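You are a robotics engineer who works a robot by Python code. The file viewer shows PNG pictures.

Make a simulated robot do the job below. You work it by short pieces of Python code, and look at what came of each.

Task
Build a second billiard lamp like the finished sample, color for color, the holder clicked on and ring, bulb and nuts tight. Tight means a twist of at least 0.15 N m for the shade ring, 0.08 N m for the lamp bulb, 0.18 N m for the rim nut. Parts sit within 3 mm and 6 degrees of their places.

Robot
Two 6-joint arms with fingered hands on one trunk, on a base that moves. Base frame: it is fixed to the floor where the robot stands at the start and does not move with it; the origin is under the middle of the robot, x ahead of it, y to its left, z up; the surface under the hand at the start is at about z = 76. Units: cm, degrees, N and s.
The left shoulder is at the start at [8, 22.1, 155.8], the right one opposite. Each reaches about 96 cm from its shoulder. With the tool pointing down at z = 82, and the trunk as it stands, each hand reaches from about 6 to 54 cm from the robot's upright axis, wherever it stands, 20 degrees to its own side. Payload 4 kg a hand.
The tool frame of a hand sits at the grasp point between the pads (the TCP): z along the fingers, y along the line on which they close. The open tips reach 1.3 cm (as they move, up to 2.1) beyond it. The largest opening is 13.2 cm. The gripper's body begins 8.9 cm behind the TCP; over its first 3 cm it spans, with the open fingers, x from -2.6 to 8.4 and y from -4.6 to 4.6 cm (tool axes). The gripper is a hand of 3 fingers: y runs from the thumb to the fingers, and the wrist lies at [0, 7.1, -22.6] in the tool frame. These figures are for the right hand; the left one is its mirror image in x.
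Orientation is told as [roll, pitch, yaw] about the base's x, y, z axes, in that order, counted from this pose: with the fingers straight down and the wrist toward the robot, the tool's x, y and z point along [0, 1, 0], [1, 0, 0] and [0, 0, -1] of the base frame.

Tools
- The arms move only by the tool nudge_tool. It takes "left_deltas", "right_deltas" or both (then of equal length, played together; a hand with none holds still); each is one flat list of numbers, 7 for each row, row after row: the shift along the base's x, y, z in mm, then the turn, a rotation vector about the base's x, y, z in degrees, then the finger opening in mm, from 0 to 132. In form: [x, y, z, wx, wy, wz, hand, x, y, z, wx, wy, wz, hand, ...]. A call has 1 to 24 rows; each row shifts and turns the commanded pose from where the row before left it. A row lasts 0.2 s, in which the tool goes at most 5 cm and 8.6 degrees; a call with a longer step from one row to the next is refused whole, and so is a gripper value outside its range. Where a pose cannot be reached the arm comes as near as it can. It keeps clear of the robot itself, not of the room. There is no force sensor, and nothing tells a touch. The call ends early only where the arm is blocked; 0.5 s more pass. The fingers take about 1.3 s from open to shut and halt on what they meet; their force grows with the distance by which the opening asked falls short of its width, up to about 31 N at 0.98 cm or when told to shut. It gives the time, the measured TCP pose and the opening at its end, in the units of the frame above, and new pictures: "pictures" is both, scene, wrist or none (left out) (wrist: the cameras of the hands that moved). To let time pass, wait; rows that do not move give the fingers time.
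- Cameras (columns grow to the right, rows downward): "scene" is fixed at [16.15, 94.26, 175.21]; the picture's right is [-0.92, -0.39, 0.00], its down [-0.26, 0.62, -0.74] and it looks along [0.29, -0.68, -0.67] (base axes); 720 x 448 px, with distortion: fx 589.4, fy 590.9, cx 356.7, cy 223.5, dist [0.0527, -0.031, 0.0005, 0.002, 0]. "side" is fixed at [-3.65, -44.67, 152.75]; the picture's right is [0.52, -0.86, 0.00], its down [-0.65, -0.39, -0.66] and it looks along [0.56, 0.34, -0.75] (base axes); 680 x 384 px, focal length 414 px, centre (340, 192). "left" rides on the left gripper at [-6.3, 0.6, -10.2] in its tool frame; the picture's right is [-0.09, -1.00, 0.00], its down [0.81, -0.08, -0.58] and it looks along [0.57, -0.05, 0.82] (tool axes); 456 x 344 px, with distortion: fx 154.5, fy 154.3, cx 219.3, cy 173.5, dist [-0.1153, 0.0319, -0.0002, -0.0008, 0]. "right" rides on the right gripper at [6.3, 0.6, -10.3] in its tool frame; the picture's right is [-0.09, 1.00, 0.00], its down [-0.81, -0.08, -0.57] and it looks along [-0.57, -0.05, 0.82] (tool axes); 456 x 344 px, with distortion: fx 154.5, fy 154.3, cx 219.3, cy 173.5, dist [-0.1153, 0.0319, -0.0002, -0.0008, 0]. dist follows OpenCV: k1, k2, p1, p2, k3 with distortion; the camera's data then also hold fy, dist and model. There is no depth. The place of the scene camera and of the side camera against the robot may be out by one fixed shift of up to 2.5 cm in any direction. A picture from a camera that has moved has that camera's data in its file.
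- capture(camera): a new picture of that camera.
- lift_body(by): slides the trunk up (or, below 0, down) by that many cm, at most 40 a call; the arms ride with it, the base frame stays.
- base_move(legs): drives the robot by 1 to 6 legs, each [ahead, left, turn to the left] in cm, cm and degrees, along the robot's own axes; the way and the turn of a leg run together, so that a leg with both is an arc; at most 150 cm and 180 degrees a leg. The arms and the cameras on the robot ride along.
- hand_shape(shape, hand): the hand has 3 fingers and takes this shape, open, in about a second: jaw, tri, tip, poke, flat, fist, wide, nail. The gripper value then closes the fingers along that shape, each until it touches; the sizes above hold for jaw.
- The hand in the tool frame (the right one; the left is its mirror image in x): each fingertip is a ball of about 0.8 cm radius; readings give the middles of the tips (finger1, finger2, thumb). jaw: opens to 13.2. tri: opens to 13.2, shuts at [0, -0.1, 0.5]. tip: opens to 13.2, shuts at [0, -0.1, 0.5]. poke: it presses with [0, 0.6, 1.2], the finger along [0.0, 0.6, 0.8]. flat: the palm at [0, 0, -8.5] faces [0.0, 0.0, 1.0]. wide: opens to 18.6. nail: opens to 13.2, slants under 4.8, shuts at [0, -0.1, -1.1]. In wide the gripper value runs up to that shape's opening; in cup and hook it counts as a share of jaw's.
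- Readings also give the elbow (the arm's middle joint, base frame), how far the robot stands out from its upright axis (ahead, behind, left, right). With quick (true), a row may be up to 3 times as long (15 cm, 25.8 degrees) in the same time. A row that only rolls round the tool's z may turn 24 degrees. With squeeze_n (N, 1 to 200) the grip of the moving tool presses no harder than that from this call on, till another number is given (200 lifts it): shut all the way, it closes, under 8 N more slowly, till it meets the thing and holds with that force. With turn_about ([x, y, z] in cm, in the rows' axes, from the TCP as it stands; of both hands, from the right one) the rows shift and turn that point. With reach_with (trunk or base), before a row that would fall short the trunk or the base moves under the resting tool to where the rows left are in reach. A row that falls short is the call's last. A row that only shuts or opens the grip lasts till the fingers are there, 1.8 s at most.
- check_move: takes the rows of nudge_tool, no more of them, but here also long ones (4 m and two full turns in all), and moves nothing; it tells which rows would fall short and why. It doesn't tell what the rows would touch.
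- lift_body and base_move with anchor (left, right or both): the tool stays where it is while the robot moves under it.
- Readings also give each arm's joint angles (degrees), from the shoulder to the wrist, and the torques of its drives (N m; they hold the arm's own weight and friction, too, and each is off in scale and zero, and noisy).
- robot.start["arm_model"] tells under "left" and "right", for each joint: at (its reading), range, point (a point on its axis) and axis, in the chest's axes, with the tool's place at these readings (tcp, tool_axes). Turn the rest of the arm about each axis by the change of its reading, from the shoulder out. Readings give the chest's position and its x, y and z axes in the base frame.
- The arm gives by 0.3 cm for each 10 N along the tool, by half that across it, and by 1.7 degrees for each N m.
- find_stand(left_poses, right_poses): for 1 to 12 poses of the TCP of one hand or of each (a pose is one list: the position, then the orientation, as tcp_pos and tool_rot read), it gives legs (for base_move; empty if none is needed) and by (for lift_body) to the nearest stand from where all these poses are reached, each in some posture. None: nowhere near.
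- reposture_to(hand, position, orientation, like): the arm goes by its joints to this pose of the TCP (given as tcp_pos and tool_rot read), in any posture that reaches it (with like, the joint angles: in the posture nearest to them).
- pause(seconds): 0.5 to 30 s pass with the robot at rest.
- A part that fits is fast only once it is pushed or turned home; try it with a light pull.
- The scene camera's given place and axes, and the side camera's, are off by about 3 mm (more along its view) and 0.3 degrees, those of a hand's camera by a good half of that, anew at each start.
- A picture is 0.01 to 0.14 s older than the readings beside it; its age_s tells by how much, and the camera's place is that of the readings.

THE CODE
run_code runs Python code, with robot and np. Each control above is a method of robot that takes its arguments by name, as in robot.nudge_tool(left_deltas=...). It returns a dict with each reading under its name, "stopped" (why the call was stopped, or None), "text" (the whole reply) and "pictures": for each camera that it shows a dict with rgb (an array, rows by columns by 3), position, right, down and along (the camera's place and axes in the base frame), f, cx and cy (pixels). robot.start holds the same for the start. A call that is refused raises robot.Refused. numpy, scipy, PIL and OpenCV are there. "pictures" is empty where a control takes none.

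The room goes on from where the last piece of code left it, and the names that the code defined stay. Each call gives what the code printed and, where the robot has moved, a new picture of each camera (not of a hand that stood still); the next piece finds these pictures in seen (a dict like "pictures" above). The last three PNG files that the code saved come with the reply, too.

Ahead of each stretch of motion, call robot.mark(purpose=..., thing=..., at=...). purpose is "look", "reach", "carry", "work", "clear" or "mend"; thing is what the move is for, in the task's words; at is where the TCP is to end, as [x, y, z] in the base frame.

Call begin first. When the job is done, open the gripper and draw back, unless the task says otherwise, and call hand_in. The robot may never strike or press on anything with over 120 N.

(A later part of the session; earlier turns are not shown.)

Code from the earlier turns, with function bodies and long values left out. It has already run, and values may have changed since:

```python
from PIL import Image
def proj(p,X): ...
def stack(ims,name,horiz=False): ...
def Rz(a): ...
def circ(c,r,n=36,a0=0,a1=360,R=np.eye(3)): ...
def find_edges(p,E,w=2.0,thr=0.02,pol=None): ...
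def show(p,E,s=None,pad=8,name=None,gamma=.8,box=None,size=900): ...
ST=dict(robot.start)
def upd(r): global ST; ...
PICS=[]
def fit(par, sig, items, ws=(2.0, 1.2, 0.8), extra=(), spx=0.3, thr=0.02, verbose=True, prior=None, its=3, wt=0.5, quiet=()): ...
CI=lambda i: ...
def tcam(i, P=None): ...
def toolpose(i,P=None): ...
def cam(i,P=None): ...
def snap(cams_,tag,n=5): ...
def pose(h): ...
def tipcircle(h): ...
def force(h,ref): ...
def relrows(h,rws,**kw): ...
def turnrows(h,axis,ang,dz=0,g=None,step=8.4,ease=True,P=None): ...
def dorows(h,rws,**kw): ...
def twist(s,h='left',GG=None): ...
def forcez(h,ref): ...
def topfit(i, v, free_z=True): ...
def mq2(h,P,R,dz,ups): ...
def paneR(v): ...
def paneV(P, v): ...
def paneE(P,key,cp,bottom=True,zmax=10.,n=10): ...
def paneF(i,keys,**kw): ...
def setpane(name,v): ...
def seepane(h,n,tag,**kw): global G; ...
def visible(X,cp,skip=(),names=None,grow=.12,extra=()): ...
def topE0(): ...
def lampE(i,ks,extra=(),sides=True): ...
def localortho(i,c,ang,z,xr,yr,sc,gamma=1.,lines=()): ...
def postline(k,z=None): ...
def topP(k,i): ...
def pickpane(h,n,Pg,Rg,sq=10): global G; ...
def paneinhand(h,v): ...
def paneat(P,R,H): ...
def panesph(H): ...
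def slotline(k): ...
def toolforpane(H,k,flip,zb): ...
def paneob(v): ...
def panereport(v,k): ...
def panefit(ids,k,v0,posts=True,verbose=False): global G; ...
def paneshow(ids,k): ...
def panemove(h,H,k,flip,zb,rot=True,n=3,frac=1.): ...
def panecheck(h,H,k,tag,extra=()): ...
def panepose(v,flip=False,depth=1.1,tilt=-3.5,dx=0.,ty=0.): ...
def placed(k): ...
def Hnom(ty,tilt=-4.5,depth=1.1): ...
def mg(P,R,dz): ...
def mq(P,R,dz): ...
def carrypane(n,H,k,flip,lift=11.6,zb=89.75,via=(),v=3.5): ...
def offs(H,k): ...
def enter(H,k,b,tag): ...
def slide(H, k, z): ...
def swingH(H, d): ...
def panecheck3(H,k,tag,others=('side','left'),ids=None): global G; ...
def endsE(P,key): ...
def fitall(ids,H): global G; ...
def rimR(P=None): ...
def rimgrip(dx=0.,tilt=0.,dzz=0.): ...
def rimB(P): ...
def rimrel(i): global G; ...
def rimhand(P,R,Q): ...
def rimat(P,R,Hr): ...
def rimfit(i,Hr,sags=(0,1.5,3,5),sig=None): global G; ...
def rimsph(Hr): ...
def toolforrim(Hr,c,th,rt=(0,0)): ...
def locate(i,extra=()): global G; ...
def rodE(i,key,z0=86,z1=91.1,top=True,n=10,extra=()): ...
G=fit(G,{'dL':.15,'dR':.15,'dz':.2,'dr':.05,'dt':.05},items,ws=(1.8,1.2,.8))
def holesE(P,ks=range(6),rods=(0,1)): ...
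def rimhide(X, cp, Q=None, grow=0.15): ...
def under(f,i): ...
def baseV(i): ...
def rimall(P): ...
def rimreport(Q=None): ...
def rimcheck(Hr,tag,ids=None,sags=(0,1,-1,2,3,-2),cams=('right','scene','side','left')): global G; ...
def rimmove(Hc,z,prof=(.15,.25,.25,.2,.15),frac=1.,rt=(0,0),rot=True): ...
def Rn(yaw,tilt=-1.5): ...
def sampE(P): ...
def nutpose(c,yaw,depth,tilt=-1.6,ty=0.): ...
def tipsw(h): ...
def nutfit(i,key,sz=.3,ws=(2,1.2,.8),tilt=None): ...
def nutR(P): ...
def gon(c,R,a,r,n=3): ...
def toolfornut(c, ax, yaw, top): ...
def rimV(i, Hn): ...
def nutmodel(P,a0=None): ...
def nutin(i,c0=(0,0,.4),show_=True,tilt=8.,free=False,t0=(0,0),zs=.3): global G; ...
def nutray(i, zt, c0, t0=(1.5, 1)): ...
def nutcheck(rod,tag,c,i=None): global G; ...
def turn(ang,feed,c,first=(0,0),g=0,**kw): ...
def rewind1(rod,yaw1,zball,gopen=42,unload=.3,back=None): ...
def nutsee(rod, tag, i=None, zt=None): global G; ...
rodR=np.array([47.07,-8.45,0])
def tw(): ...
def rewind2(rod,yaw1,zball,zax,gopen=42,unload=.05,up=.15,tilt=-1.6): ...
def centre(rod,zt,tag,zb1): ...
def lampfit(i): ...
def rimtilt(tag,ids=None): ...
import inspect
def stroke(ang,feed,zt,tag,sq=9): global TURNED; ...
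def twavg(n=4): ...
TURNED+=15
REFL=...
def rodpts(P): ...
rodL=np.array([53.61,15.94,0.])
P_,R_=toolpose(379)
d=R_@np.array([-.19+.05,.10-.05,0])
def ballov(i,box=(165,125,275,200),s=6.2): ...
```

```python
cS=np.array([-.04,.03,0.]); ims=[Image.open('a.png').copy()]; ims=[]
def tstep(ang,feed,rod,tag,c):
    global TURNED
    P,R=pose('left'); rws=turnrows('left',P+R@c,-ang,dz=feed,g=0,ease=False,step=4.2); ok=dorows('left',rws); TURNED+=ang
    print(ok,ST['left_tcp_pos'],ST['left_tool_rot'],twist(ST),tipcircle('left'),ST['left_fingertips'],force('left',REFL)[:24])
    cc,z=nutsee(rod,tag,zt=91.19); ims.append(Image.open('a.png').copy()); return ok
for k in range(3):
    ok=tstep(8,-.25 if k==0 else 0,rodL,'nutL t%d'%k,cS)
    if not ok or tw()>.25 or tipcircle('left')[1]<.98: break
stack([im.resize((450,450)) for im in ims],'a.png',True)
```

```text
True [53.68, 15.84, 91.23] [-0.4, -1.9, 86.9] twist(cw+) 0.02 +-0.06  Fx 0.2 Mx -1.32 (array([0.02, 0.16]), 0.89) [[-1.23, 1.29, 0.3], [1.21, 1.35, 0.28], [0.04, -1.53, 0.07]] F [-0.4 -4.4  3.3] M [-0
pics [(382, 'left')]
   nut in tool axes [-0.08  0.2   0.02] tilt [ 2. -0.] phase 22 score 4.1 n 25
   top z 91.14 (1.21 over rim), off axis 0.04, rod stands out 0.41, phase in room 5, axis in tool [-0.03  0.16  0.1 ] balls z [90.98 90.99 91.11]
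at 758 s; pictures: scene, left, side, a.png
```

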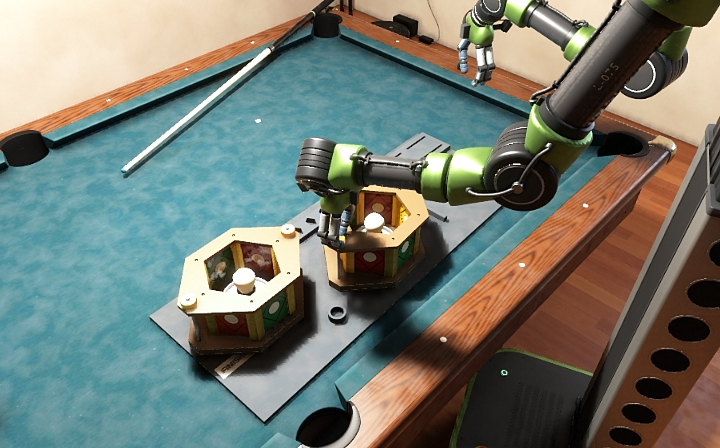

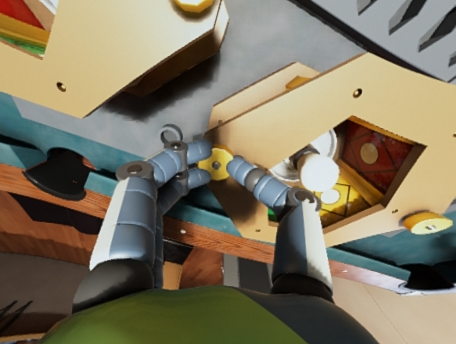

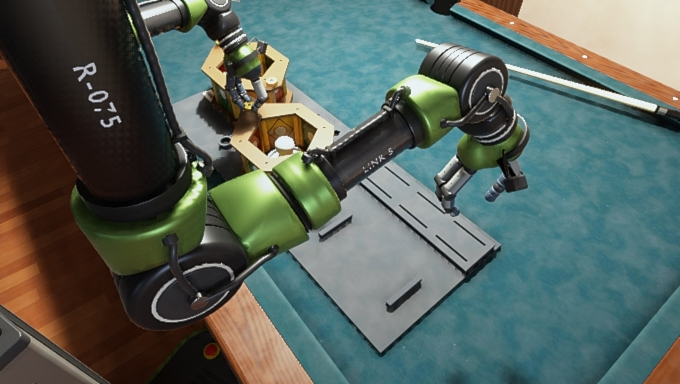

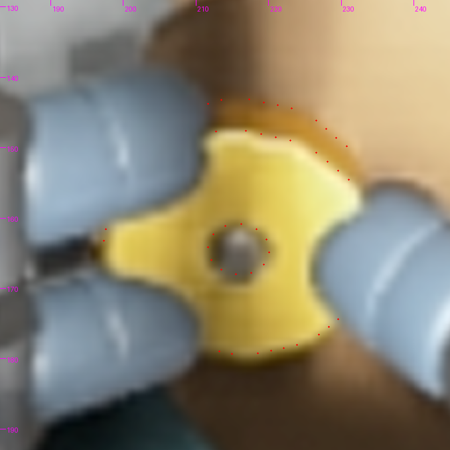

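```python
def tc(s):
    t=np.array(s['left_fingertips'])[:,:2]; c=np.linalg.solve(2*(t[1:]-t[0]),(t[1:]**2).sum(1)-(t[0]**2).sum()); return np.linalg.norm(t[0]-c)-.8
for i in range(297,len(PICS)):
    p=PICS[i]
    if p['cam']!='left': continue
    s=p['st']; t=np.array(s['left_fingertips']); P_,R_=toolpose(i); zw=(t@R_.T+P_)[:,2]
    print(i,p['tag'][:14].ljust(14),'yaw %6.1f'%s['left_tool_rot'][2],'z %.2f'%P_[2],'w %.2f'%s['left_width'],'gap %.2f'%(t[:2,1].mean()-t[2,1]-1.6),'circ %.2f'%tc(s),'tz',t[:,2],'zw',zw.round(2),twist(s)[10:16])
```

```text
77.88 78.01]  -0.06
300 n2 lifted      yaw -108.0 z 80.65 w 2.26 gap 2.17 circ 1.27 tz [0.46 0.5  0.28] zw [80.19 80.25 80.31]  -0.02
301 n2 over rodR   yaw  132.9 z 93.75 w 2.19 gap 2.04 circ 1.23 tz [0.61 0.46 0.31] zw [93.14 93.37 93.38]  0.05 
305 n2 close       yaw  132.9 z 93.25 w 2.18 gap 2.02 circ 1.21 tz [0.43 0.46 0.31] zw [92.82 92.87 92.88]  0.02 
306 n2 on tip      yaw  132.9 z 92.96 w 2.18 gap 2.02 circ 1.21 tz [0.43 0.46 0.31] zw [92.54 92.58 92.6 ]  0.03 
307 n2 at thread   yaw  132.9 z 91.86 w 2.16 gap 2.10 circ 1.26 tz [0.43 0.52 0.4 ] zw [91.44 91.42 91.4 ]  -0.02
308 n2 stroke 1a   yaw  -32.2 z 91.71 w 2.17 gap 2.07 circ 1.24 tz [0.43 0.52 0.27] zw [91.27 91.27 91.4 ]  -0.26
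309 n2 stroke 1b   yaw  157.6 z 91.78 w 2.08 gap 2.13 circ 1.28 tz [0.44 0.52 0.47] zw [91.33 91.34 91.25]  -0.15
310 n2 open 1      yaw  133.1 z 91.84 w 4.22 gap 4.39 circ 2.30 tz [0.5  0.52 0.34] zw [91.41 91.39 91.43]  -0.12
311 n2 regrip 1    yaw  133.0 z 91.65 w 2.16 gap 2.26 circ 1.31 tz [0.54 0.49 0.42] zw [91.15 91.2  91.18]  -0.05
312 n2 stroke 2    yaw  158.1 z 91.66 w 2.10 gap 2.12 circ 1.27 tz [0.49 0.49 0.41] zw [91.22 91.21 91.19]  -0.02
313 n2 open 2      yaw  133.0 z 91.74 w 4.17 gap 4.27 circ 2.26 tz [0.41 0.51 0.36] zw [91.4  91.31 91.31]  -0.05
314 n2 regrip 2    yaw  132.9 z 91.47 w 2.14 gap 2.08 circ 1.23 tz [0.46 0.48 0.35] zw [91.05 91.04 91.07]  -0.05
315 n2 stroke 3a   yaw   22.8 z 91.48 w 2.12 gap 2.02 circ 1.20 tz [0.52 0.48 0.35] zw [90.99 91.04 91.09]  0.05 
316 n2 stroke 3b   yaw  -86.8 z 91.49 w 2.07 gap 2.02 circ 1.20 tz [0.52 0.48 0.35] zw [91.01 91.04 91.1 ]  0.02 
317 n2 stroke 3c   yaw  157.8 z 91.57 w 2.11 gap 2.06 circ 1.22 tz [0.38 0.48 0.35] zw [91.22 91.13 91.17]  -0.07
318 n2 open 3      yaw  132.9 z 91.64 w 4.27 gap 4.38 circ 2.31 tz [0.51 0.52 0.37] zw [91.19 91.18 91.2 ]  -0.05
319 n2 regrip 3    yaw  132.8 z 91.61 w 2.35 gap 2.12 circ 1.26 tz [0.48 0.52 0.33] zw [91.16 91.13 91.22]  0.10 
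320 n2 stroke 4.0  yaw   63.2 z 91.50 w 2.32 gap 2.05 circ 1.24 tz [0.48 0.48 0.33] zw [91.06 91.05 91.11]  0.14 
321 n2 stroke 4.1  yaw   13.1 z 91.54 w 2.33 gap 2.02 circ 1.24 tz [0.48 0.4  0.33] zw [91.1  91.17 91.17]  -0.10
322 n2 stroke 4.2  yaw  -36.8 z 91.54 w 2.28 gap 1.95 circ 1.19 tz [0.48 0.51 0.33] zw [91.09 91.05 91.16]  -0.10
323 n2 stroke 4.3  yaw  -92.0 z 91.53 w 2.27 gap 2.09 circ 1.25 tz [0.48 0.44 0.29] zw [91.1  91.12 91.19]  -0.05
324 n2 stroke 4.4  yaw -146.8 z 91.57 w 2.22 gap 2.17 circ 1.28 tz [0.41 0.45 0.29] zw [91.21 91.15 91.22]  0.09 
325 n2 stroke 4.5  yaw  158.0 z 91.60 w 2.19 gap 2.09 circ 1.26 tz [0.46 0.45 0.25] zw [91.2  91.19 91.3 ]  0.05 
326 n2 open 4      yaw  -45.0 z 91.87 w 4.07 gap 4.31 circ 2.29 tz [0.54 0.55 0.39] zw [91.25 91.24 91.56]  0.02 
327 n2 regrip 4    yaw  -45.1 z 91.70 w 1.97 gap 2.03 circ 1.21 tz [0.5  0.55 0.41] zw [91.16 91.09 91.34]  0.06 
328 n2 stroke 5.0  yaw  -68.8 z 91.68 w 2.00 gap 2.03 circ 1.21 tz [0.5  0.55 0.41] zw [91.12 91.07 91.34]  0.16 
329 n2 stroke 5.1  yaw  -92.8 z 91.73 w 2.00 gap 2.03 circ 1.21 tz [0.5  0.55 0.41] zw [91.19 91.1  91.37]  0.10 
330 n2 stroke 5.2  yaw -117.1 z 91.72 w 2.00 gap 1.92 circ 1.16 tz [0.5  0.55 0.32] zw [91.18 91.1  91.46]  0.07 
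331 n2 open 5      yaw  110.2 z 91.41 w 4.17 gap 4.29 circ 2.28 tz [0.61 0.58 0.43] zw [90.9  90.96 90.87]  0.03 
332 n2 regrip 5    yaw  110.1 z 91.64 w 2.36 gap 2.22 circ 1.30 tz [0.46 0.53 0.35] zw [91.23 91.19 91.22]  0.03 
333 n2 stroke 6.0  yaw   85.9 z 91.64 w 2.24 gap 2.03 circ 1.23 tz [0.51 0.51 0.25] zw [91.19 91.22 91.31]  0.14 
334 n2 stroke 6.1  yaw   61.9 z 91.59 w 2.25 gap 1.87 circ 1.16 tz [0.51 0.51 0.26] zw [91.14 91.17 91.26]  0.06 
335 n2 stroke 6.2  yaw   38.0 z 91.58 w 2.26 gap 1.91 circ 1.16 tz [0.53 0.51 0.26] zw [91.12 91.16 91.25]  0.02 
336 n2 stroke 6.3  yaw   14.0 z 91.57 w 2.25 gap 1.91 circ 1.16 tz [0.53 0.51 0.26] zw [91.1  91.15 91.23]  -0.05
337 n2 stroke 6.4  yaw  -27.8 z 91.54 w 2.17 gap 2.07 circ 1.24 tz [0.47 0.51 0.32] zw [91.14 91.12 91.14]  0.04 
338 n2 stroke 6.5  yaw  -69.8 z 91.47 w 2.18 gap 2.02 circ 1.22 tz [0.47 0.51 0.28] zw [91.07 91.05 91.11]  0.12 
339 n2 stroke 6.6  yaw -111.6 z 91.49 w 2.18 gap 2.02 circ 1.22 tz [0.47 0.51 0.28] zw [91.09 91.06 91.14]  0.14 
340 n2 stroke 6.7  yaw -153.8 z 91.47 w 2.23 gap 2.02 circ 1.22 tz [0.47 0.51 0.28] zw [91.07 91.05 91.1 ]  0.01 
341 n2 stroke 6.8  yaw  164.4 z 91.45 w 2.24 gap 2.02 circ 1.22 tz [0.47 0.51 0.28] zw [91.04 91.03 91.09]  -0.04
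345 n2 backed off  yaw    8.8 z 91.59 w 2.26 gap 1.99 circ 1.22 tz [0.42 0.34 0.42] zw [91.22 91.33 91.11]  -0.15
347 n2 backed off  yaw   73.8 z 91.60 w 2.25 gap 1.99 circ 1.22 tz [0.42 0.34 0.42] zw [91.23 91.34 91.1 ]  -0.10
350 ctx            yaw   73.8 z 91.56 w 2.25 gap 1.99 circ 1.22 tz [0.42 0.34 0.42] zw [91.19 91.3  91.06]  -0.10
351 nut1 hover     yaw  151.9 z 81.64 w 4.37 gap 4.52 circ 2.38 tz [0.44 0.46 0.45] zw [81.29 81.27 81.1 ]  -0.11
352 nut1 down      yaw  151.9 z 78.47 w 4.25 gap 4.26 circ 2.24 tz [0.53 0.46 0.41] zw [78.01 78.07 77.98]  0.08 
353 nut1 gripped   yaw  152.0 z 78.23 w 2.39 gap 2.06 circ 1.23 tz [0.54 0.54 0.36] zw [77.73 77.72 77.83]  -0.07
354 nut1 over rodL yaw  160.1 z 93.47 w 2.21 gap 2.06 circ 1.23 tz [0.54 0.54 0.36] zw [92.98 92.98 93.05]  0.06 
355 nut1 on rod    yaw  160.1 z 92.21 w 2.21 gap 2.06 circ 1.23 tz [0.54 0.54 0.36] zw [91.72 91.73 91.79]  0.10 
356 nut1 on rod    yaw  160.1 z 91.79 w 2.20 gap 2.12 circ 1.27 tz [0.54 0.51 0.45] zw [91.3  91.33 91.28]  0.11 
357 nutL s1        yaw -175.2 z 91.68 w 2.21 gap 2.19 circ 1.28 tz [0.37 0.49 0.45] zw [91.35 91.23 91.17]  0.20 
358 nutL r1        yaw  159.9 z 91.65 w 4.24 gap 4.35 circ 2.31 tz [0.51 0.54 0.35] zw [91.24 91.22 91.2 ]  -0.02
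359 nutL s2 grip   yaw  159.9 z 91.61 w 2.34 gap 2.24 circ 1.32 tz [0.56 0.52 0.39] zw [91.12 91.15 91.15]  -0.09
360 nutL s2        yaw -175.3 z 91.64 w 2.13 gap 2.18 circ 1.30 tz [0.52 0.52 0.39] zw [91.18 91.17 91.19]  -0.14
361 nutL r2        yaw  160.5 z 91.63 w 4.18 gap 4.22 circ 2.24 tz [0.57 0.49 0.42] zw [91.14 91.24 91.12]  -0.04
362 nutL s3 grip   yaw  160.4 z 91.68 w 2.21 gap 2.20 circ 1.28 tz [0.47 0.45 0.41] zw [91.25 91.28 91.2 ]  -0.00
363 nutL s3        yaw -174.9 z 91.62 w 2.08 gap 2.23 circ 1.30 tz [0.55 0.45 0.4 ] zw [91.12 91.22 91.15]  -0.01
364 nutL r3        yaw  160.0 z 91.74 w 4.16 gap 4.30 circ 2.27 tz [0.5  0.53 0.36] zw [91.32 91.3  91.28]  0.14 
366 nutL s4 grip   yaw  160.1 z 91.58 w 2.10 gap 2.26 circ 1.34 tz [0.62 0.5  0.42] zw [91.01 91.14 91.1 ]  -0.05
367 nutL s4        yaw -175.2 z 91.48 w 2.14 gap 2.06 circ 1.23 tz [0.49 0.46 0.43] zw [91.04 91.08 90.98]  0.12 
368 nutL r4        yaw  159.9 z 91.70 w 4.23 gap 4.33 circ 2.29 tz [0.52 0.5  0.44] zw [91.26 91.28 91.17]  -0.14
369 nutL s5 grip   yaw  159.7 z 91.47 w 2.20 gap 2.10 circ 1.25 tz [0.46 0.51 0.3 ] zw [91.06 91.01 91.11]  -0.03
370 nutL s5        yaw  100.1 z 91.48 w 2.16 gap 1.94 circ 1.17 tz [0.49 0.49 0.4 ] zw [91.04 91.03 91.03]  -0.01
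371 nutL s5        yaw   60.0 z 91.46 w 2.07 gap 1.65 circ 1.05 tz [0.33 0.42 0.25] zw [91.17 91.06 91.17]  -0.07
373 nutL r5        yaw  104.9 z 91.79 w 3.90 gap 3.86 circ 2.08 tz [0.46 0.51 0.4 ] zw [91.4  91.35 91.31]  -0.06
374 nutL s6 grip   yaw  104.8 z 91.39 w 2.60 gap 2.13 circ 1.26 tz [0.35 0.46 0.37] zw [91.09 90.97 90.97]  -0.08
375 nutL s6        yaw   70.0 z 91.31 w 2.53 gap 2.02 circ 1.20 tz [0.44 0.46 0.35] zw [90.92 90.88 90.91]  0.03 
376 nutL s6        yaw   35.4 z 91.36 w 2.51 gap 2.09 circ 1.26 tz [0.43 0.36 0.35] zw [90.98 91.04 90.96]  0.22 
378 nutL s7        yaw   20.0 z 91.29 w 2.04 gap 1.35 circ 0.92 tz [0.45 0.4  0.16] zw [90.88 90.92 91.09]  -0.03
379 nutL r6        yaw   95.2 z 91.62 w 3.73 gap 3.67 circ 1.96 tz [0.58 0.54 0.42] zw [91.12 91.16 91.12]  0.04 
381 nutL s8 grip   yaw   95.2 z 91.29 w 2.53 gap 1.71 circ 1.08 tz [0.27 0.36 0.23] zw [91.07 90.97 91.01]  -0.05
382 nutL t0        yaw   86.9 z 91.23 w 2.14 gap 1.25 circ 0.89 tz [0.3  0.28 0.07] zw [90.98 90.99 91.11]  0.02
at 758 s; pictures: none, as the robot has not moved
```

```python
stack([stack([ballov(376),ballov(378)],None,True),stack([ballov(371),ballov(382)],None,True)],'a.png')
ids=snap(['scene','side'],'L t0')
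def ballw(j,i,pad=30):
    p=cam(j); P_,R_=toolpose(i); tips=np.array(PICS[i]['st']['left_fingertips'])@R_.T+P_
    pts=np.vstack([tips,circ(np.r_[rodL[:2],91.17],1.49,16)[:,:3]]); uv=proj(p,pts).mean(0)
    return show(p,pts,box=(uv[0]-pad,uv[1]-pad*1.4,uv[0]+pad,uv[1]+pad*.6),size=660,gamma=.7)
stack([ballw(ids[0],382,36),ballw(ids[1],382,28)],'b.png',True)
```

```text
pics [(383, 'scene'), (384, 'side')]
at 758 s; pictures: a.png, b.png
```

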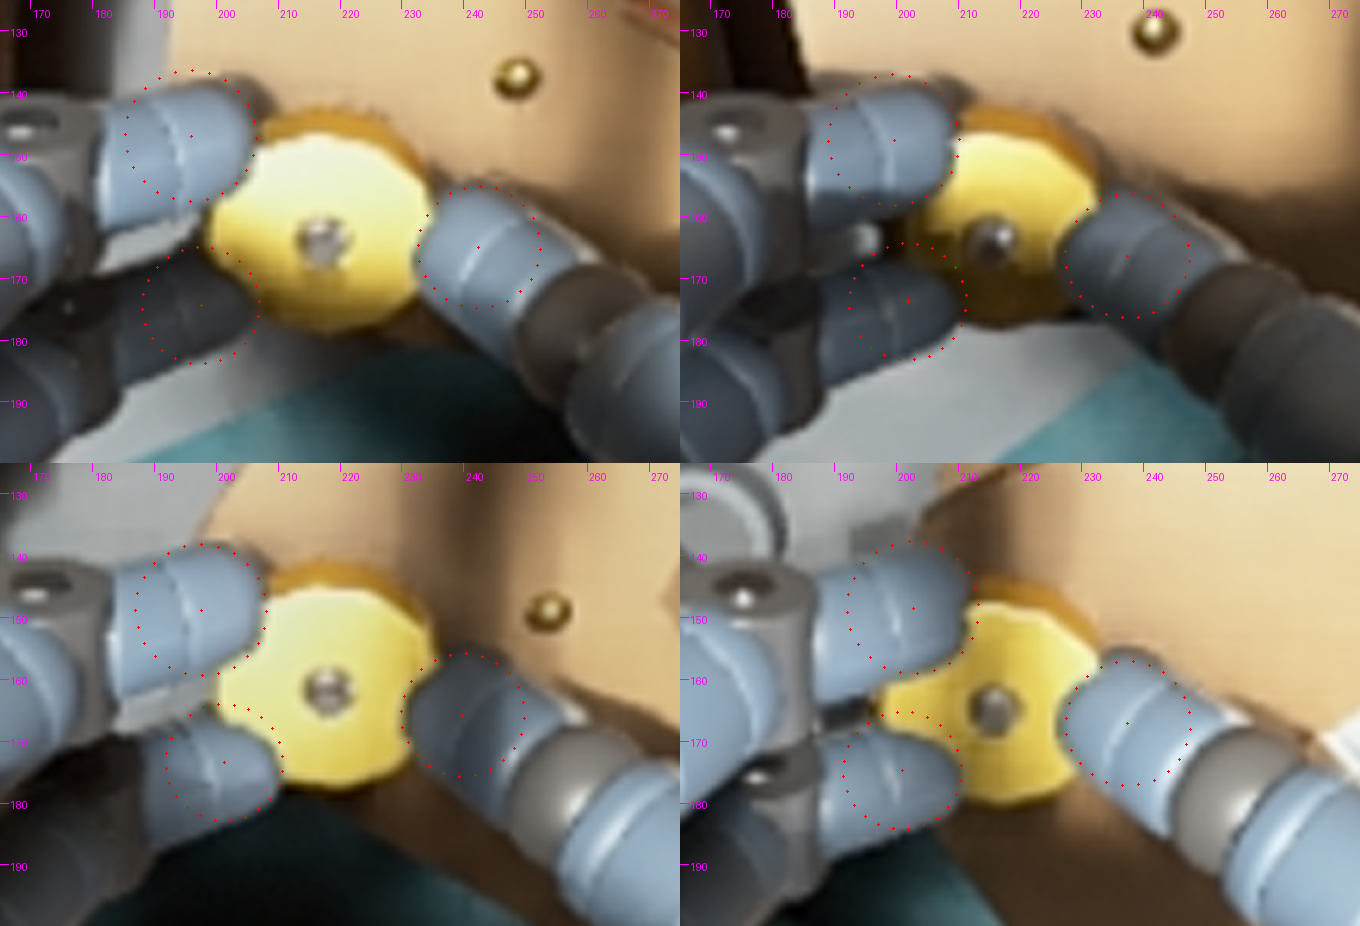

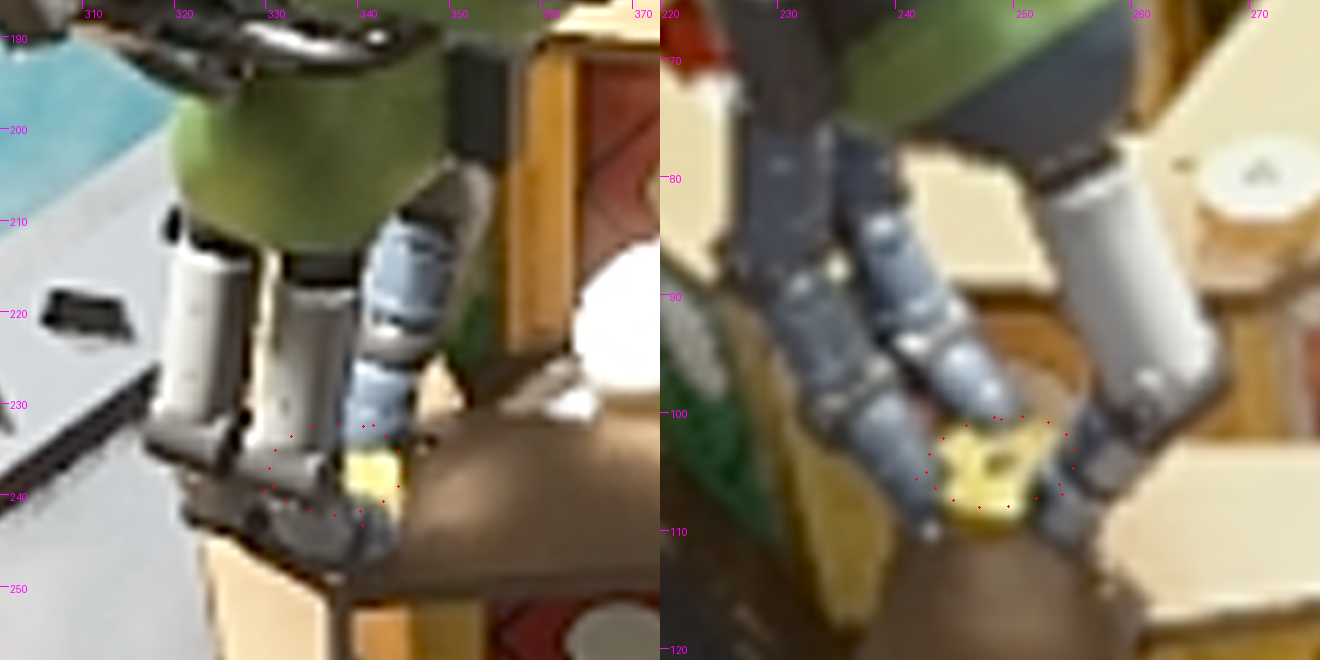

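```python
from scipy.ndimage import map_coordinates, gaussian_filter1d
def facet(i,rod,zt=91.18,plot=False):
    p=cam(i); P_,R_=toolpose(i); c0=R_.T@(np.r_[rod[:2],zt]-P_); 
    import io,contextlib
    with contextlib.redirect_stdout(io.StringIO()): Hn=nutin(i,c0,t0=(1.6,0),tilt=1.,zs=.01,show_=False)
    c=P_+R_@Hn[0]; rgb=np.array(PICS[i]['rgb'],float); th=np.arange(0,360,2.); rr=np.arange(1.15,1.8,.01)
    X=c+np.stack([np.cos(np.radians(th))[:,None]*rr,np.sin(np.radians(th))[:,None]*rr,np.zeros((len(th),len(rr)))],-1)
    uv=proj(p,X.reshape(-1,3)); I=np.stack([map_coordinates(rgb[...,k],[uv[:,1]+OFFP,uv[:,0]+OFFP],order=3).reshape(len(th),-1) for k in range(3)],-1)
    g=np.linalg.norm(gaussian_filter1d(I,2,axis=1,order=1),axis=-1); g[:,:10]=0; g[:,-15:]=0; j=g.argmax(1); e=np.zeros(len(th)); wt=g.max(1)
    for k in range(len(th)):
        a,b=max(j[k]-8,0),j[k]+9; w=np.maximum(g[k,a:b]-.5*wt[k],0); e[k]=(w*rr[a:b]).sum()/w.sum()
    tips=np.array(PICS[i]['st']['left_fingertips'])@R_.T+P_; E=c+1.47*np.c_[np.cos(np.radians(th)),np.sin(np.radians(th)),0*th]
    ok=(np.linalg.norm(proj(p,E)[:,None]-proj(p,tips)[None],axis=2).min(1)>12)&(np.abs(e-np.median(e))<.12)
    t=np.radians(th[ok]); A=np.c_[np.ones(len(t)),np.cos(t),np.sin(t),np.cos(2*t),np.sin(2*t),np.cos(12*t),np.sin(12*t)]; w=np.sqrt(np.minimum(wt[ok],np.median(wt[ok])*1.5))
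    reg=np.diag([0,1,1,2,2,0,0])*w.mean()*.5; x=np.linalg.lstsq(np.vstack([A*w[:,None],reg]),np.r_[e[ok]*w,np.zeros(7)],rcond=None)[0]; res=(e[ok]-A@x).std()
    ph=np.degrees(np.arctan2(x[6],x[5]))/12%30
    print(i,PICS[i]['tag'],'yaw %.1f'%PICS[i]['st']['left_tool_rot'][2],'facet phase in room %.1f amp %.3f res %.3f n %d r %.3f'%(ph,np.hypot(x[5],x[6]),res,ok.sum(),x[0]))
    return th,e,ok,I
OFFP=0.
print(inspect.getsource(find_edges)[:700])
outs={}
for i in (364,366,368,369,370,371,373,374,375,376,378,379,381,382):
    outs[i]=facet(i,np.array([53.5,15.94]) if i<378 else rodL,zt=91.2 if i>368 else 91.3)
```

```text
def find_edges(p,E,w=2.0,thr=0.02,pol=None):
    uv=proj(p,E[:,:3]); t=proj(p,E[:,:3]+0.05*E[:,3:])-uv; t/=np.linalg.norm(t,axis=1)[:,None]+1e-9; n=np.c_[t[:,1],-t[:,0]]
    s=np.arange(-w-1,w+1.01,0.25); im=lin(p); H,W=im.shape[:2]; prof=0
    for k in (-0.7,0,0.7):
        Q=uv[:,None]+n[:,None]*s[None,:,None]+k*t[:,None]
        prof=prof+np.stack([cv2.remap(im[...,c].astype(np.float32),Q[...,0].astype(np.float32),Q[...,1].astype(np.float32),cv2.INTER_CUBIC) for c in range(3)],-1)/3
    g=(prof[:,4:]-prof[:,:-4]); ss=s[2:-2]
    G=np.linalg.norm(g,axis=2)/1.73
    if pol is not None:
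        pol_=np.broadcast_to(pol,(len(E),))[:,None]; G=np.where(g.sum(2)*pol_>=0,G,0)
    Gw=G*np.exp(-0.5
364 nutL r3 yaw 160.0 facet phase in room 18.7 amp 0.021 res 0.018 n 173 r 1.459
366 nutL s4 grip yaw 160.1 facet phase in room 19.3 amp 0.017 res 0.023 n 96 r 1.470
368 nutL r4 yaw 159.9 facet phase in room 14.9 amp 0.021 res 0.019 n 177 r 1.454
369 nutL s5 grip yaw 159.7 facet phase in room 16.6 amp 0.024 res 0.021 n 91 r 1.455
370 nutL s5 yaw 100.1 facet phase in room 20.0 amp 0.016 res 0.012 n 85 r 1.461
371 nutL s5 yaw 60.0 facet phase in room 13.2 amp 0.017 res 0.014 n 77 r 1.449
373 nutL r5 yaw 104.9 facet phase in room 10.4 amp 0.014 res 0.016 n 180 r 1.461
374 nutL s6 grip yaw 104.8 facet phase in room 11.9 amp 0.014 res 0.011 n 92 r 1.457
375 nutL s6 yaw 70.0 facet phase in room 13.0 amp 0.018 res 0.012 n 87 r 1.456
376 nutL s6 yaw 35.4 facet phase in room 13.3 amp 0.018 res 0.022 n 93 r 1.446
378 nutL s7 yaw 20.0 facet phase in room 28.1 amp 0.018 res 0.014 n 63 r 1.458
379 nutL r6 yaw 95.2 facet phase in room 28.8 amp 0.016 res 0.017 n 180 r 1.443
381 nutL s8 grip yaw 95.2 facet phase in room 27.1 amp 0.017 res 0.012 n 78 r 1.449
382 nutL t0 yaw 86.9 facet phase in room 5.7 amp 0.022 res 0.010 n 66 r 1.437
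at 758 s; pictures: none, as the robot has not moved
```

```python
upd(robot.pause(seconds=.5)); print(ST['left_fingertips'],ST['left_width'],twist(ST))
P,R=pose('left'); d=R@np.array([0,.14,0]); cS=np.array([-.05,.16,0.])
rws=turnrows('left',P+R@cS,-10,dz=0,g=0,ease=False,step=3.4); rws[0][0]+=d[0]*10; rws[0][1]+=d[1]*10
dorows('left',rws); TURNED+=10
print(ST['left_tcp_pos'],ST['left_tool_rot'],ST['left_width'],twist(ST),tipcircle('left'),ST['left_fingertips'],force('left',REFL))
cc,z=nutsee(rodL,'nutL t1',zt=91.19); o=facet(len(PICS)-1,rodL)
```

```text
[[-1.22, 1.37, 0.44], [1.23, 1.31, 0.42], [-0.02, -1.31, 0.16]] 1.92 twist(cw+) 0.08 +-0.06  Fx -0.8 Mx -1.30
[53.46, 16.11, 91.06] [-0.1, -1.4, 77.2] 1.87 twist(cw+) -0.03 +-0.06  Fx 0.2 Mx -1.44 (array([-0.08,  0.14]), 0.87) [[-1.22, 1.37, 0.44], [1.22, 1.2, 0.37], [-0.08, -1.53, 0.13]] F [-1.7 -4.7  3.1] M [-0.35 -0.26  0.09] dtq [ 1.56  0.55 -1.37 -1.66  0.25  0.09]
pics [(385, 'left')]
   nut in tool axes [-0.11  0.22 -0.08] tilt [ 1.5 -0.5] phase 17 score 2.5 n 20
   top z 91.22 (1.29 over rim), off axis 0.26, rod stands out 0.36, phase in room 30, axis in tool [-0.11 -0.03 -0.09] balls z [90.72 90.79 90.96]
385 nutL t1 yaw 77.2 facet phase in room 24.2 amp 0.024 res 0.011 n 65 r 1.431
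at 761 s; pictures: scene, left, side, a.png
```

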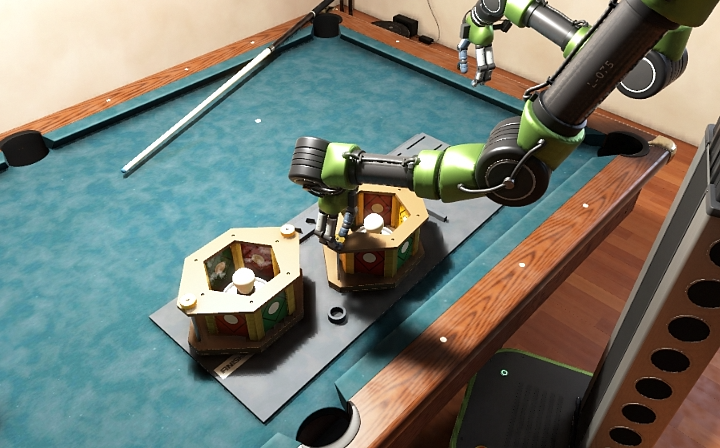

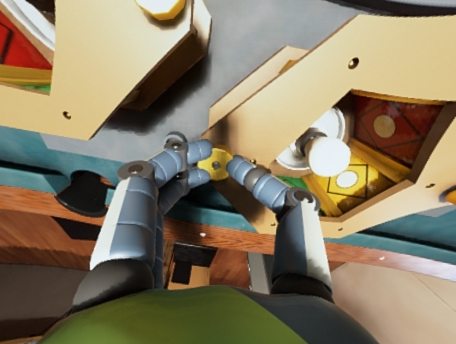

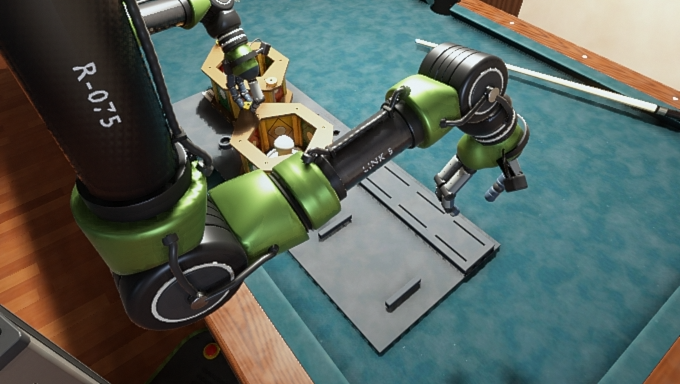

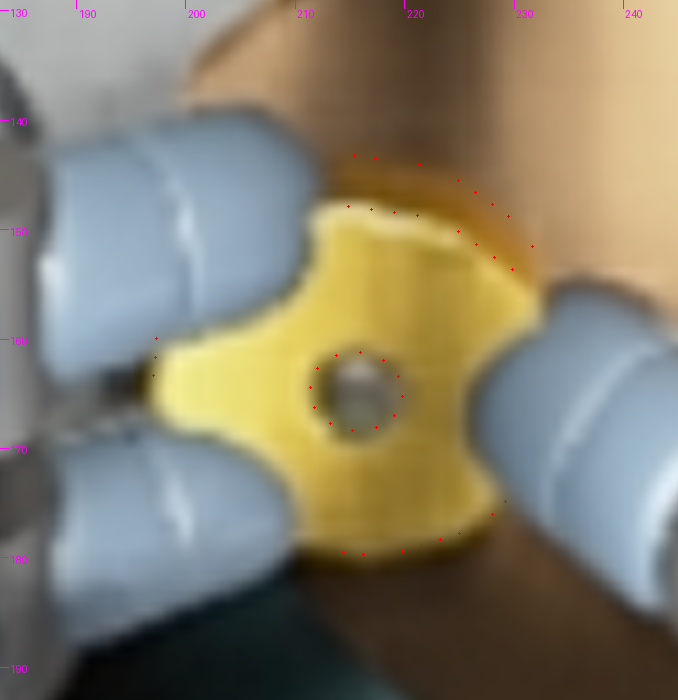

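```python
Q=rimtilt('L t1'); j=len(PICS)-1
for i in (380,383,j,379,381,382,385):
    Q=fit(G,{'bc':[.3,.3,.001],'bth':1.},[(CI(i),baseV(i))],ws=(2,1.2,.8),verbose=False)
    L=Q['bc']+Rz(Q['bth'])@[12.6,0,0]; Rr=Q['bc']+Rz(Q['bth'])@[-12.6,0,0]
    print(i,PICS[i]['cam'],Q['bc'].round(2),'%.2f'%Q['bth'],'L',L[:2].round(2),'R',Rr[:2].round(2),G.get('e%d'%i,np.zeros(6)).round(2))
im=show(cam(385),np.vstack([rimall(G)[:,:3],circ(np.r_[rodL[:2],91.2],1.49,24)[:,:3],circ(np.r_[rodR[:2],91.2],1.49,24)[:,:3],rodpts(G)[:,:3]]),box=(160,30,456,290),size=1200,gamma=1.0); im.save('a.png')
```

```text
pics [(386, 'scene')]
   rim ends z: L 89.65 R 89.65 centre [50.39  3.83 89.65] tilt [-0.21  0.01] yaw 75.13
380 scene [50.41  3.8  78.99] 75.29 L [53.61 15.98] R [47.21 -8.39] [0. 0. 0. 0. 0. 0.]
383 scene [50.38  3.81 78.99] 75.14 L [53.61 15.98] R [47.15 -8.37] [0. 0. 0. 0. 0. 0.]
386 scene [50.42  4.03 78.99] 75.39 L [53.59 16.22] R [47.24 -8.17] [0. 0. 0. 0. 0. 0.]
379 left [50.32  3.74 78.99] 75.21 L [53.54 15.92] R [47.1  -8.44] [ 0.02 -0.03  0.05 -0.    0.06  0.15]
381 left [50.34  3.72 78.99] 75.33 L [53.54 15.91] R [47.15 -8.47] [-0.04 -0.02  0.1  -0.02  0.08  0.08]
382 left [50.35  3.79 78.99] 75.12 L [53.59 15.97] R [47.11 -8.38] [-0.08 -0.06  0.03 -0.05  0.09  0.1 ]
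385 left [50.38  4.03 78.99] 75.42 L [53.55 16.23] R [47.21 -8.16] [ 0.04 -0.08  0.01 -0.04 -0.    0.02]
at 761 s; pictures: b.png, a.png
```

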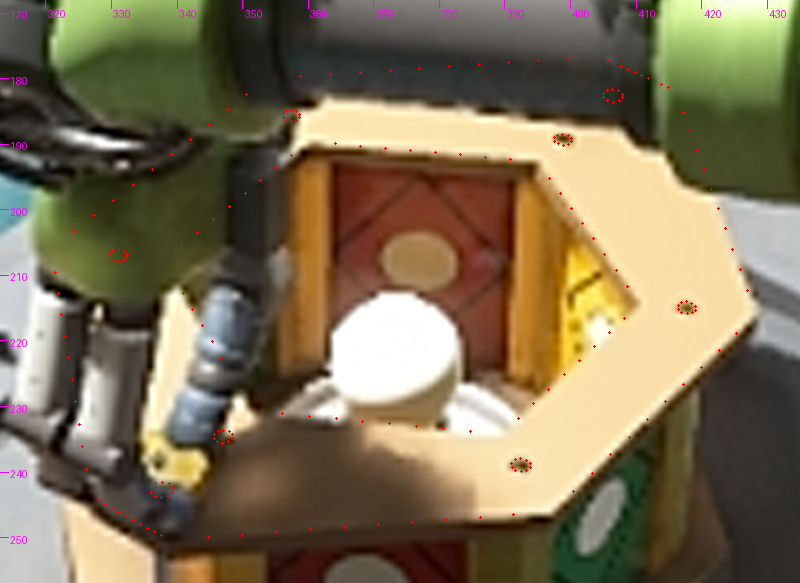

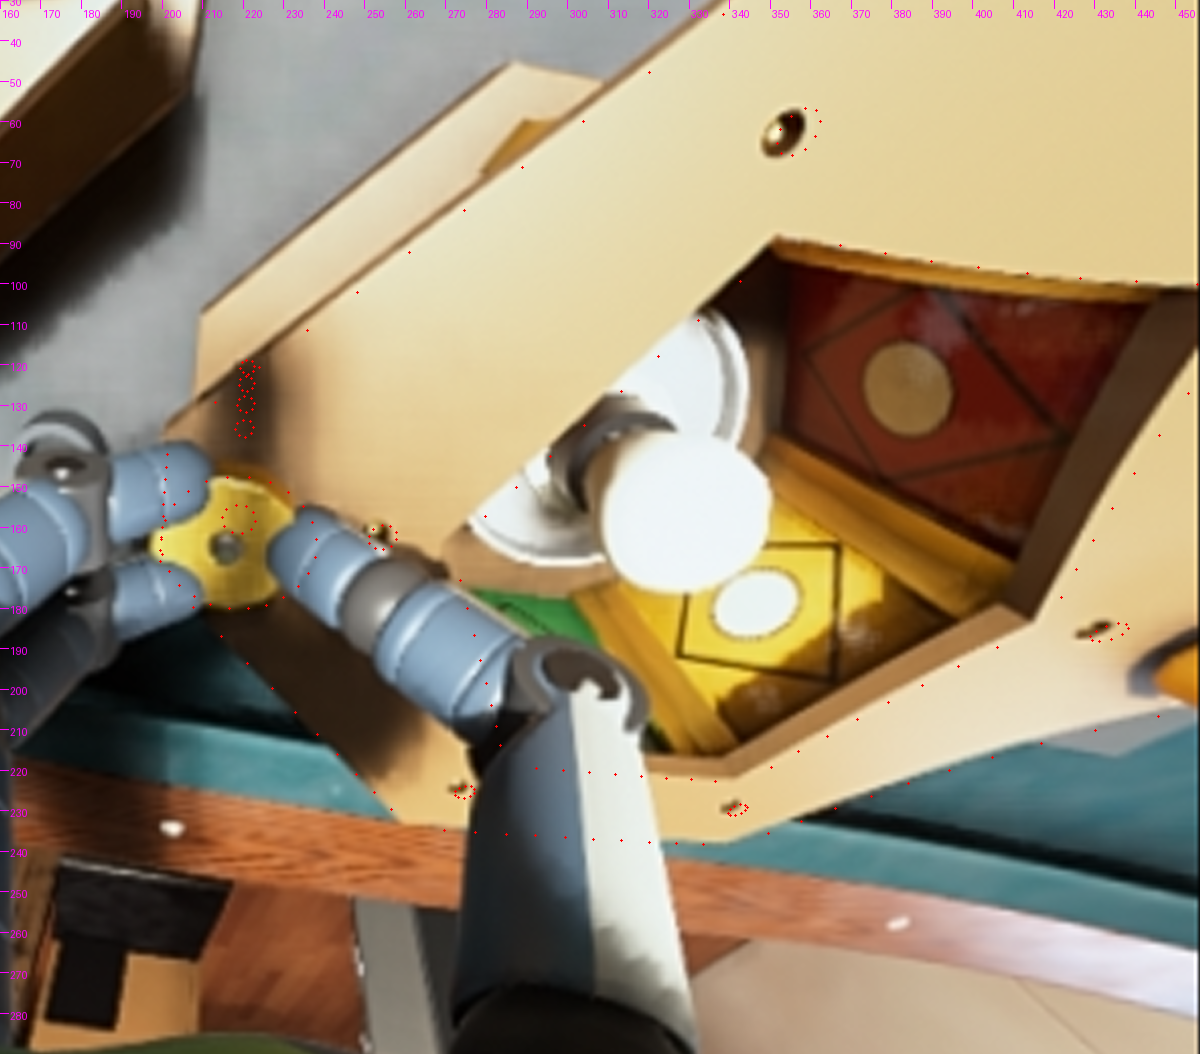

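```python
def relamp(i,j=None,e0=(0,-.06,.04,0,0,0),apply=True):
    global G,rodL,rodR
    Q=dict(G); Q['e%d'%i]=np.array(e0,float); P_,R_=toolpose(i); Hn=(np.array([0,.1,.1]),None); mc=rimV(i,Hn)
    Q=fit(Q,{'rc':[.4,.4,.05],'rt':[.2,.2],'rth':1.5},[(mc,rimall)],ws=(4,3,2,1.2,.8),verbose=False)
    print('   rim from hand',Q['rc'].round(2),'%.2f'%Q['rth'],Q['rt'].round(2))
    if apply:
        z=G['rc'][2]; G['rc']=np.r_[Q['rc'][:2],z]; G['rth']=Q['rth']
    return Q
Q=relamp(385)
Q2=dict(G); Q2['rc']=np.r_[G['rc'][:2],89.77]; Q2=fit(Q2,{'rc':[.4,.4,.03],'rth':1.5},[(CI(386),rimall)],ws=(2,1.2,.8),verbose=False); print('rim from scene',Q2['rc'].round(2),'%.2f'%Q2['rth'])
Qb=fit(G,{'bc':[.3,.3,.001],'bth':1.},[(CI(385),baseV(385))],ws=(2,1.2,.8),verbose=False); G['bc']=Qb['bc']; G['bth']=Qb['bth']
print(G['rc']+Rz(G['rth'])@[12.6,0,0],G['rc']+Rz(G['rth'])@[-12.6,0,0])
rodL=np.r_[(G['bc']+Rz(G['bth'])@[12.6,0,0])[:2]+[.04,.02],0]; print(rodL)
cc,z=nutsee(rodL,'x',i=385,zt=91.19)
im=show(cam(385),np.vstack([rimall(G)[:,:3],circ(np.r_[rodL[:2],91.2],1.49,24)[:,:3]]),box=(160,30,456,290),size=1000,gamma=1.0); im.save('a.png')
```

```text
rim from hand [50.29  4.   89.83] 75.22 [-0.08 -0.1 ]
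rim from scene [50.36  4.01 89.77] 74.98
[53.50540231 16.18010311 89.92808942] [47.07654969 -8.18605896 89.92808942]
[53.61366715 16.22600057  0.        ]
   nut in tool axes [-0.1   0.24 -0.06] tilt [ 1.6 -0.5] phase 23 score 2.9 n 21
   top z 91.29 (1.36 over rim), off axis 0.02, rod stands out -0.07, phase in room 24, axis in tool [-0.1   0.22 -0.05] balls z [90.83 90.89 91.07]
at 761 s; pictures: a.png
```

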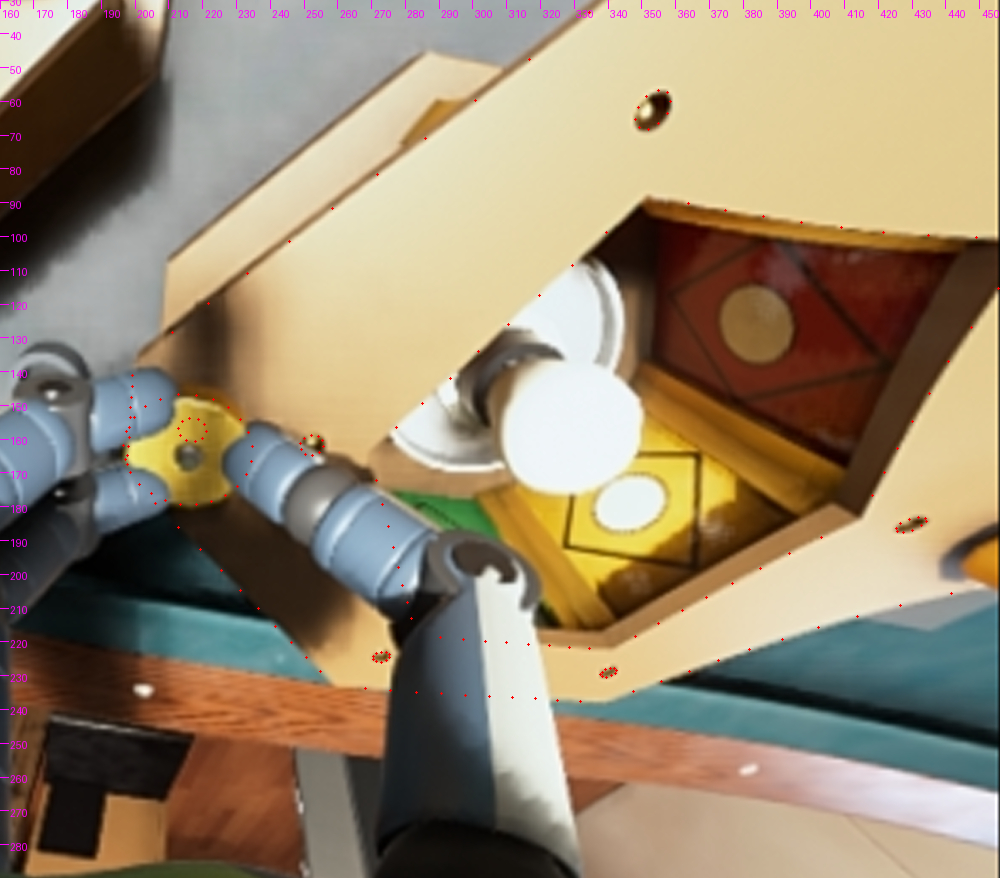

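```python
def tpiece(ang,rod,tag,c,shift=(0,0,0),step=5.1):
    global TURNED
    P,R=pose('left'); rws=turnrows('left',P+R@c,-ang,dz=0,g=0,ease=False,step=step)
    for k in range(3): rws[0][k]+=shift[k]*10
    ok=dorows('left',rws); TURNED+=ang
    print(ok,ST['left_tcp_pos'],ST['left_tool_rot'],ST['left_width'],twist(ST),tipcircle('left'),ST['left_fingertips'])
    cc,z=nutsee(rod,tag,zt=91.19); ims.append(Image.open('a.png').copy()); o=facet(len(PICS)-1,rod); return ok
ims=[]; P,R=pose('left'); d=R@np.array([0,-.2,0])+[0,0,.2]; cS=np.array([-.05,.15,0.])
for k in range(2):
    ok=tpiece(20,rodL,'nutL u%d'%k,cS,shift=d if k==0 else (0,0,0))
    if not ok or tw()>.22: break
stack([im.resize((450,450)) for im in ims],'a.png',True)
```

```text
True [53.34, 16.01, 91.28] [0.2, -1.8, 57.3] 1.77 twist(cw+) -0.02 +-0.06  Fx -2.5 Mx 0.19 (array([-0.04,  0.32]), 0.78) [[-1.17, 1.42, 0.42], [1.24, 1.24, 0.41], [0.07, -1.25, 0.25]]
pics [(387, 'left')]
   nut in tool axes [-0.09  0.32  0.08] tilt [ 2.  -0.4] phase 17 score 4.7 n 28
   top z 91.26 (1.33 over rim), off axis 0.00, rod stands out 0.41, phase in room 11, axis in tool [-0.09  0.32  0.08] balls z [90.95 90.96 91.05]
387 nutL u0 yaw 57.3 facet phase in room 11.0 amp 0.026 res 0.013 n 59 r 1.454
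True [53.25, 16.11, 91.25] [0.1, -1.6, 37.5] 1.75 twist(cw+) 0.20 +-0.06  Fx -3.1 Mx 0.10 (array([-0.08,  0.22]), 0.82) [[-1.17, 1.42, 0.42], [1.19, 1.23, 0.41], [0.03, -1.39, 0.16]]
pics [(388, 'left')]
   nut in tool axes [-0.09  0.32  0.08] tilt [ 1.7 -0.5] phase 9 score 3.4 n 25
   top z 91.21 (1.28 over rim), off axis 0.06, rod stands out 0.16, phase in room 29, axis in tool [-0.07  0.38  0.11] balls z [90.93 90.94 91.11]
388 nutL u1 yaw 37.5 facet phase in room 24.5 amp 0.014 res 0.012 n 59 r 1.438
at 764 s; pictures: scene, left, side, a.png
```

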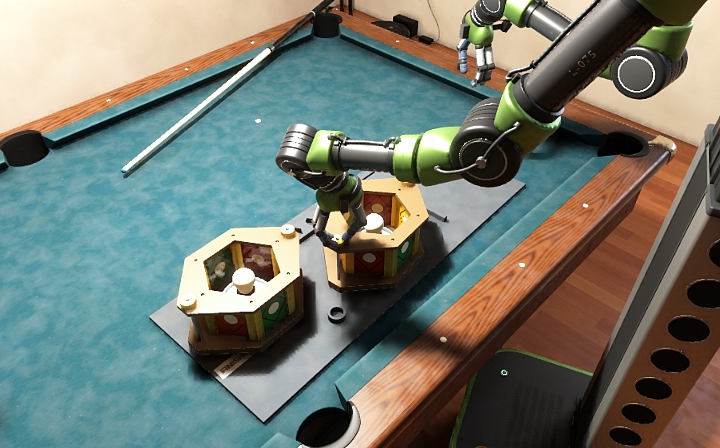

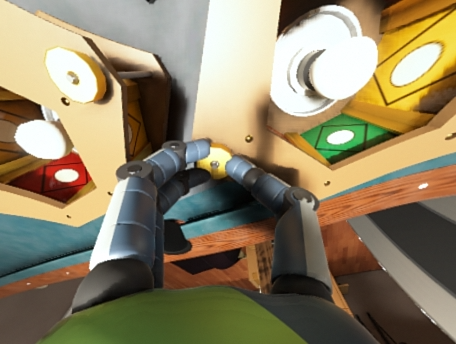

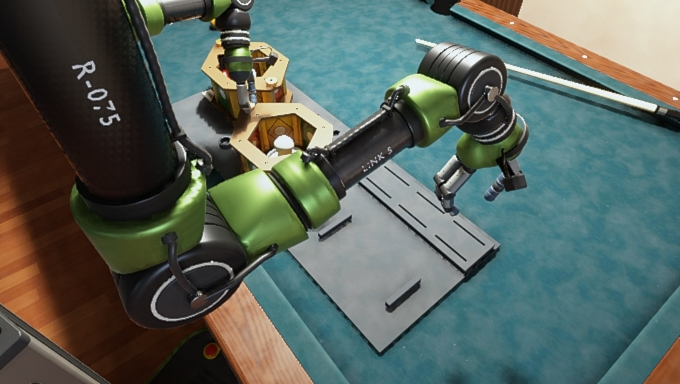

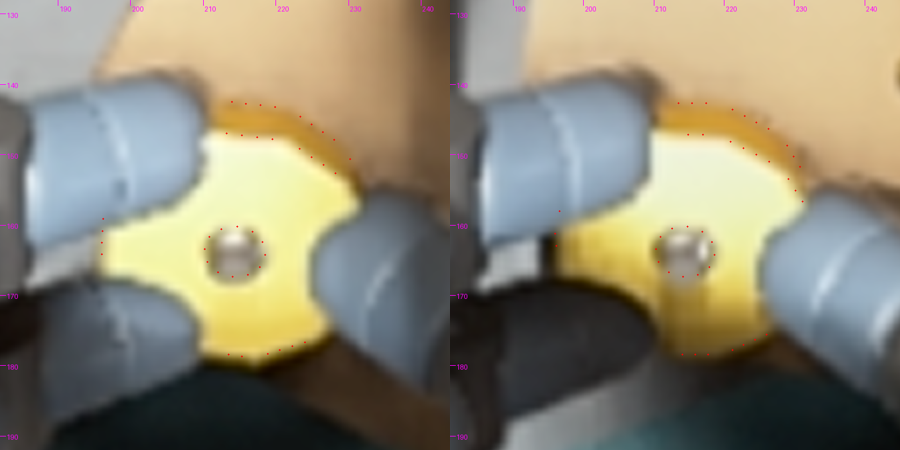

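```python
ims=[]; P,R=pose('left'); cS=np.array([-.08,.32,0.]); d=R@np.array([-.08,0,0])
for k in range(2):
    ok=tpiece(20,rodL,'nutL v%d'%k,cS,shift=d if k==0 else (0,0,0))
    if not ok or tw()>.2: break
twavg(2)
stack([im.resize((450,450)) for im in ims],'a.png',True)
```

```text
True [53.36, 16.25, 91.22] [0.0, -1.4, 17.8] 1.75 twist(cw+) 0.18 +-0.07  Fx -4.3 Mx -0.33 (array([-0.12,  0.24]), 0.84) [[-1.2, 1.48, 0.39], [1.19, 1.23, 0.41], [0.03, -1.39, 0.16]]
pics [(389, 'left')]
   nut in tool axes [-0.12  0.32  0.06] tilt [2.2 0.1] phase 4 score 3.5 n 25
   top z 91.17 (1.25 over rim), off axis 0.02, rod stands out 0.20, phase in room 14, axis in tool [-0.07  0.35  0.14] balls z [90.95 90.92 91.11]
389 nutL v0 yaw 17.8 facet phase in room 11.5 amp 0.019 res 0.015 n 61 r 1.459
True [53.47, 16.72, 91.31] [0.1, -1.3, -2.7] 1.65 twist(cw+) -0.35 +-0.07  Fx -13.8 Mx -1.20 (array([-0.2 ,  0.54]), 0.75) [[-1.15, 1.76, 0.64], [1.23, -0.06, -0.08], [0.01, -1.0, 0.02]]
pics [(390, 'left')]
   nut in tool axes [-0.65  0.35  0.19] tilt [ 1.6 -0.4] phase 16 score 1.2 n 19
   top z 90.92 (1.00 over rim), off axis 0.11, rod stands out -0.18, phase in room 11, axis in tool [-0.5   0.24  0.46] balls z [90.78 91.47 91.34]
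390 nutL v1 yaw -2.7 facet phase in room 6.9 amp 0.017 res 0.045 n 75 r 1.401
   twists [-0.35, -0.45, -0.39] mean -0.40 j7 -1.01
at 768 s; pictures: scene, left, side, a.png
```

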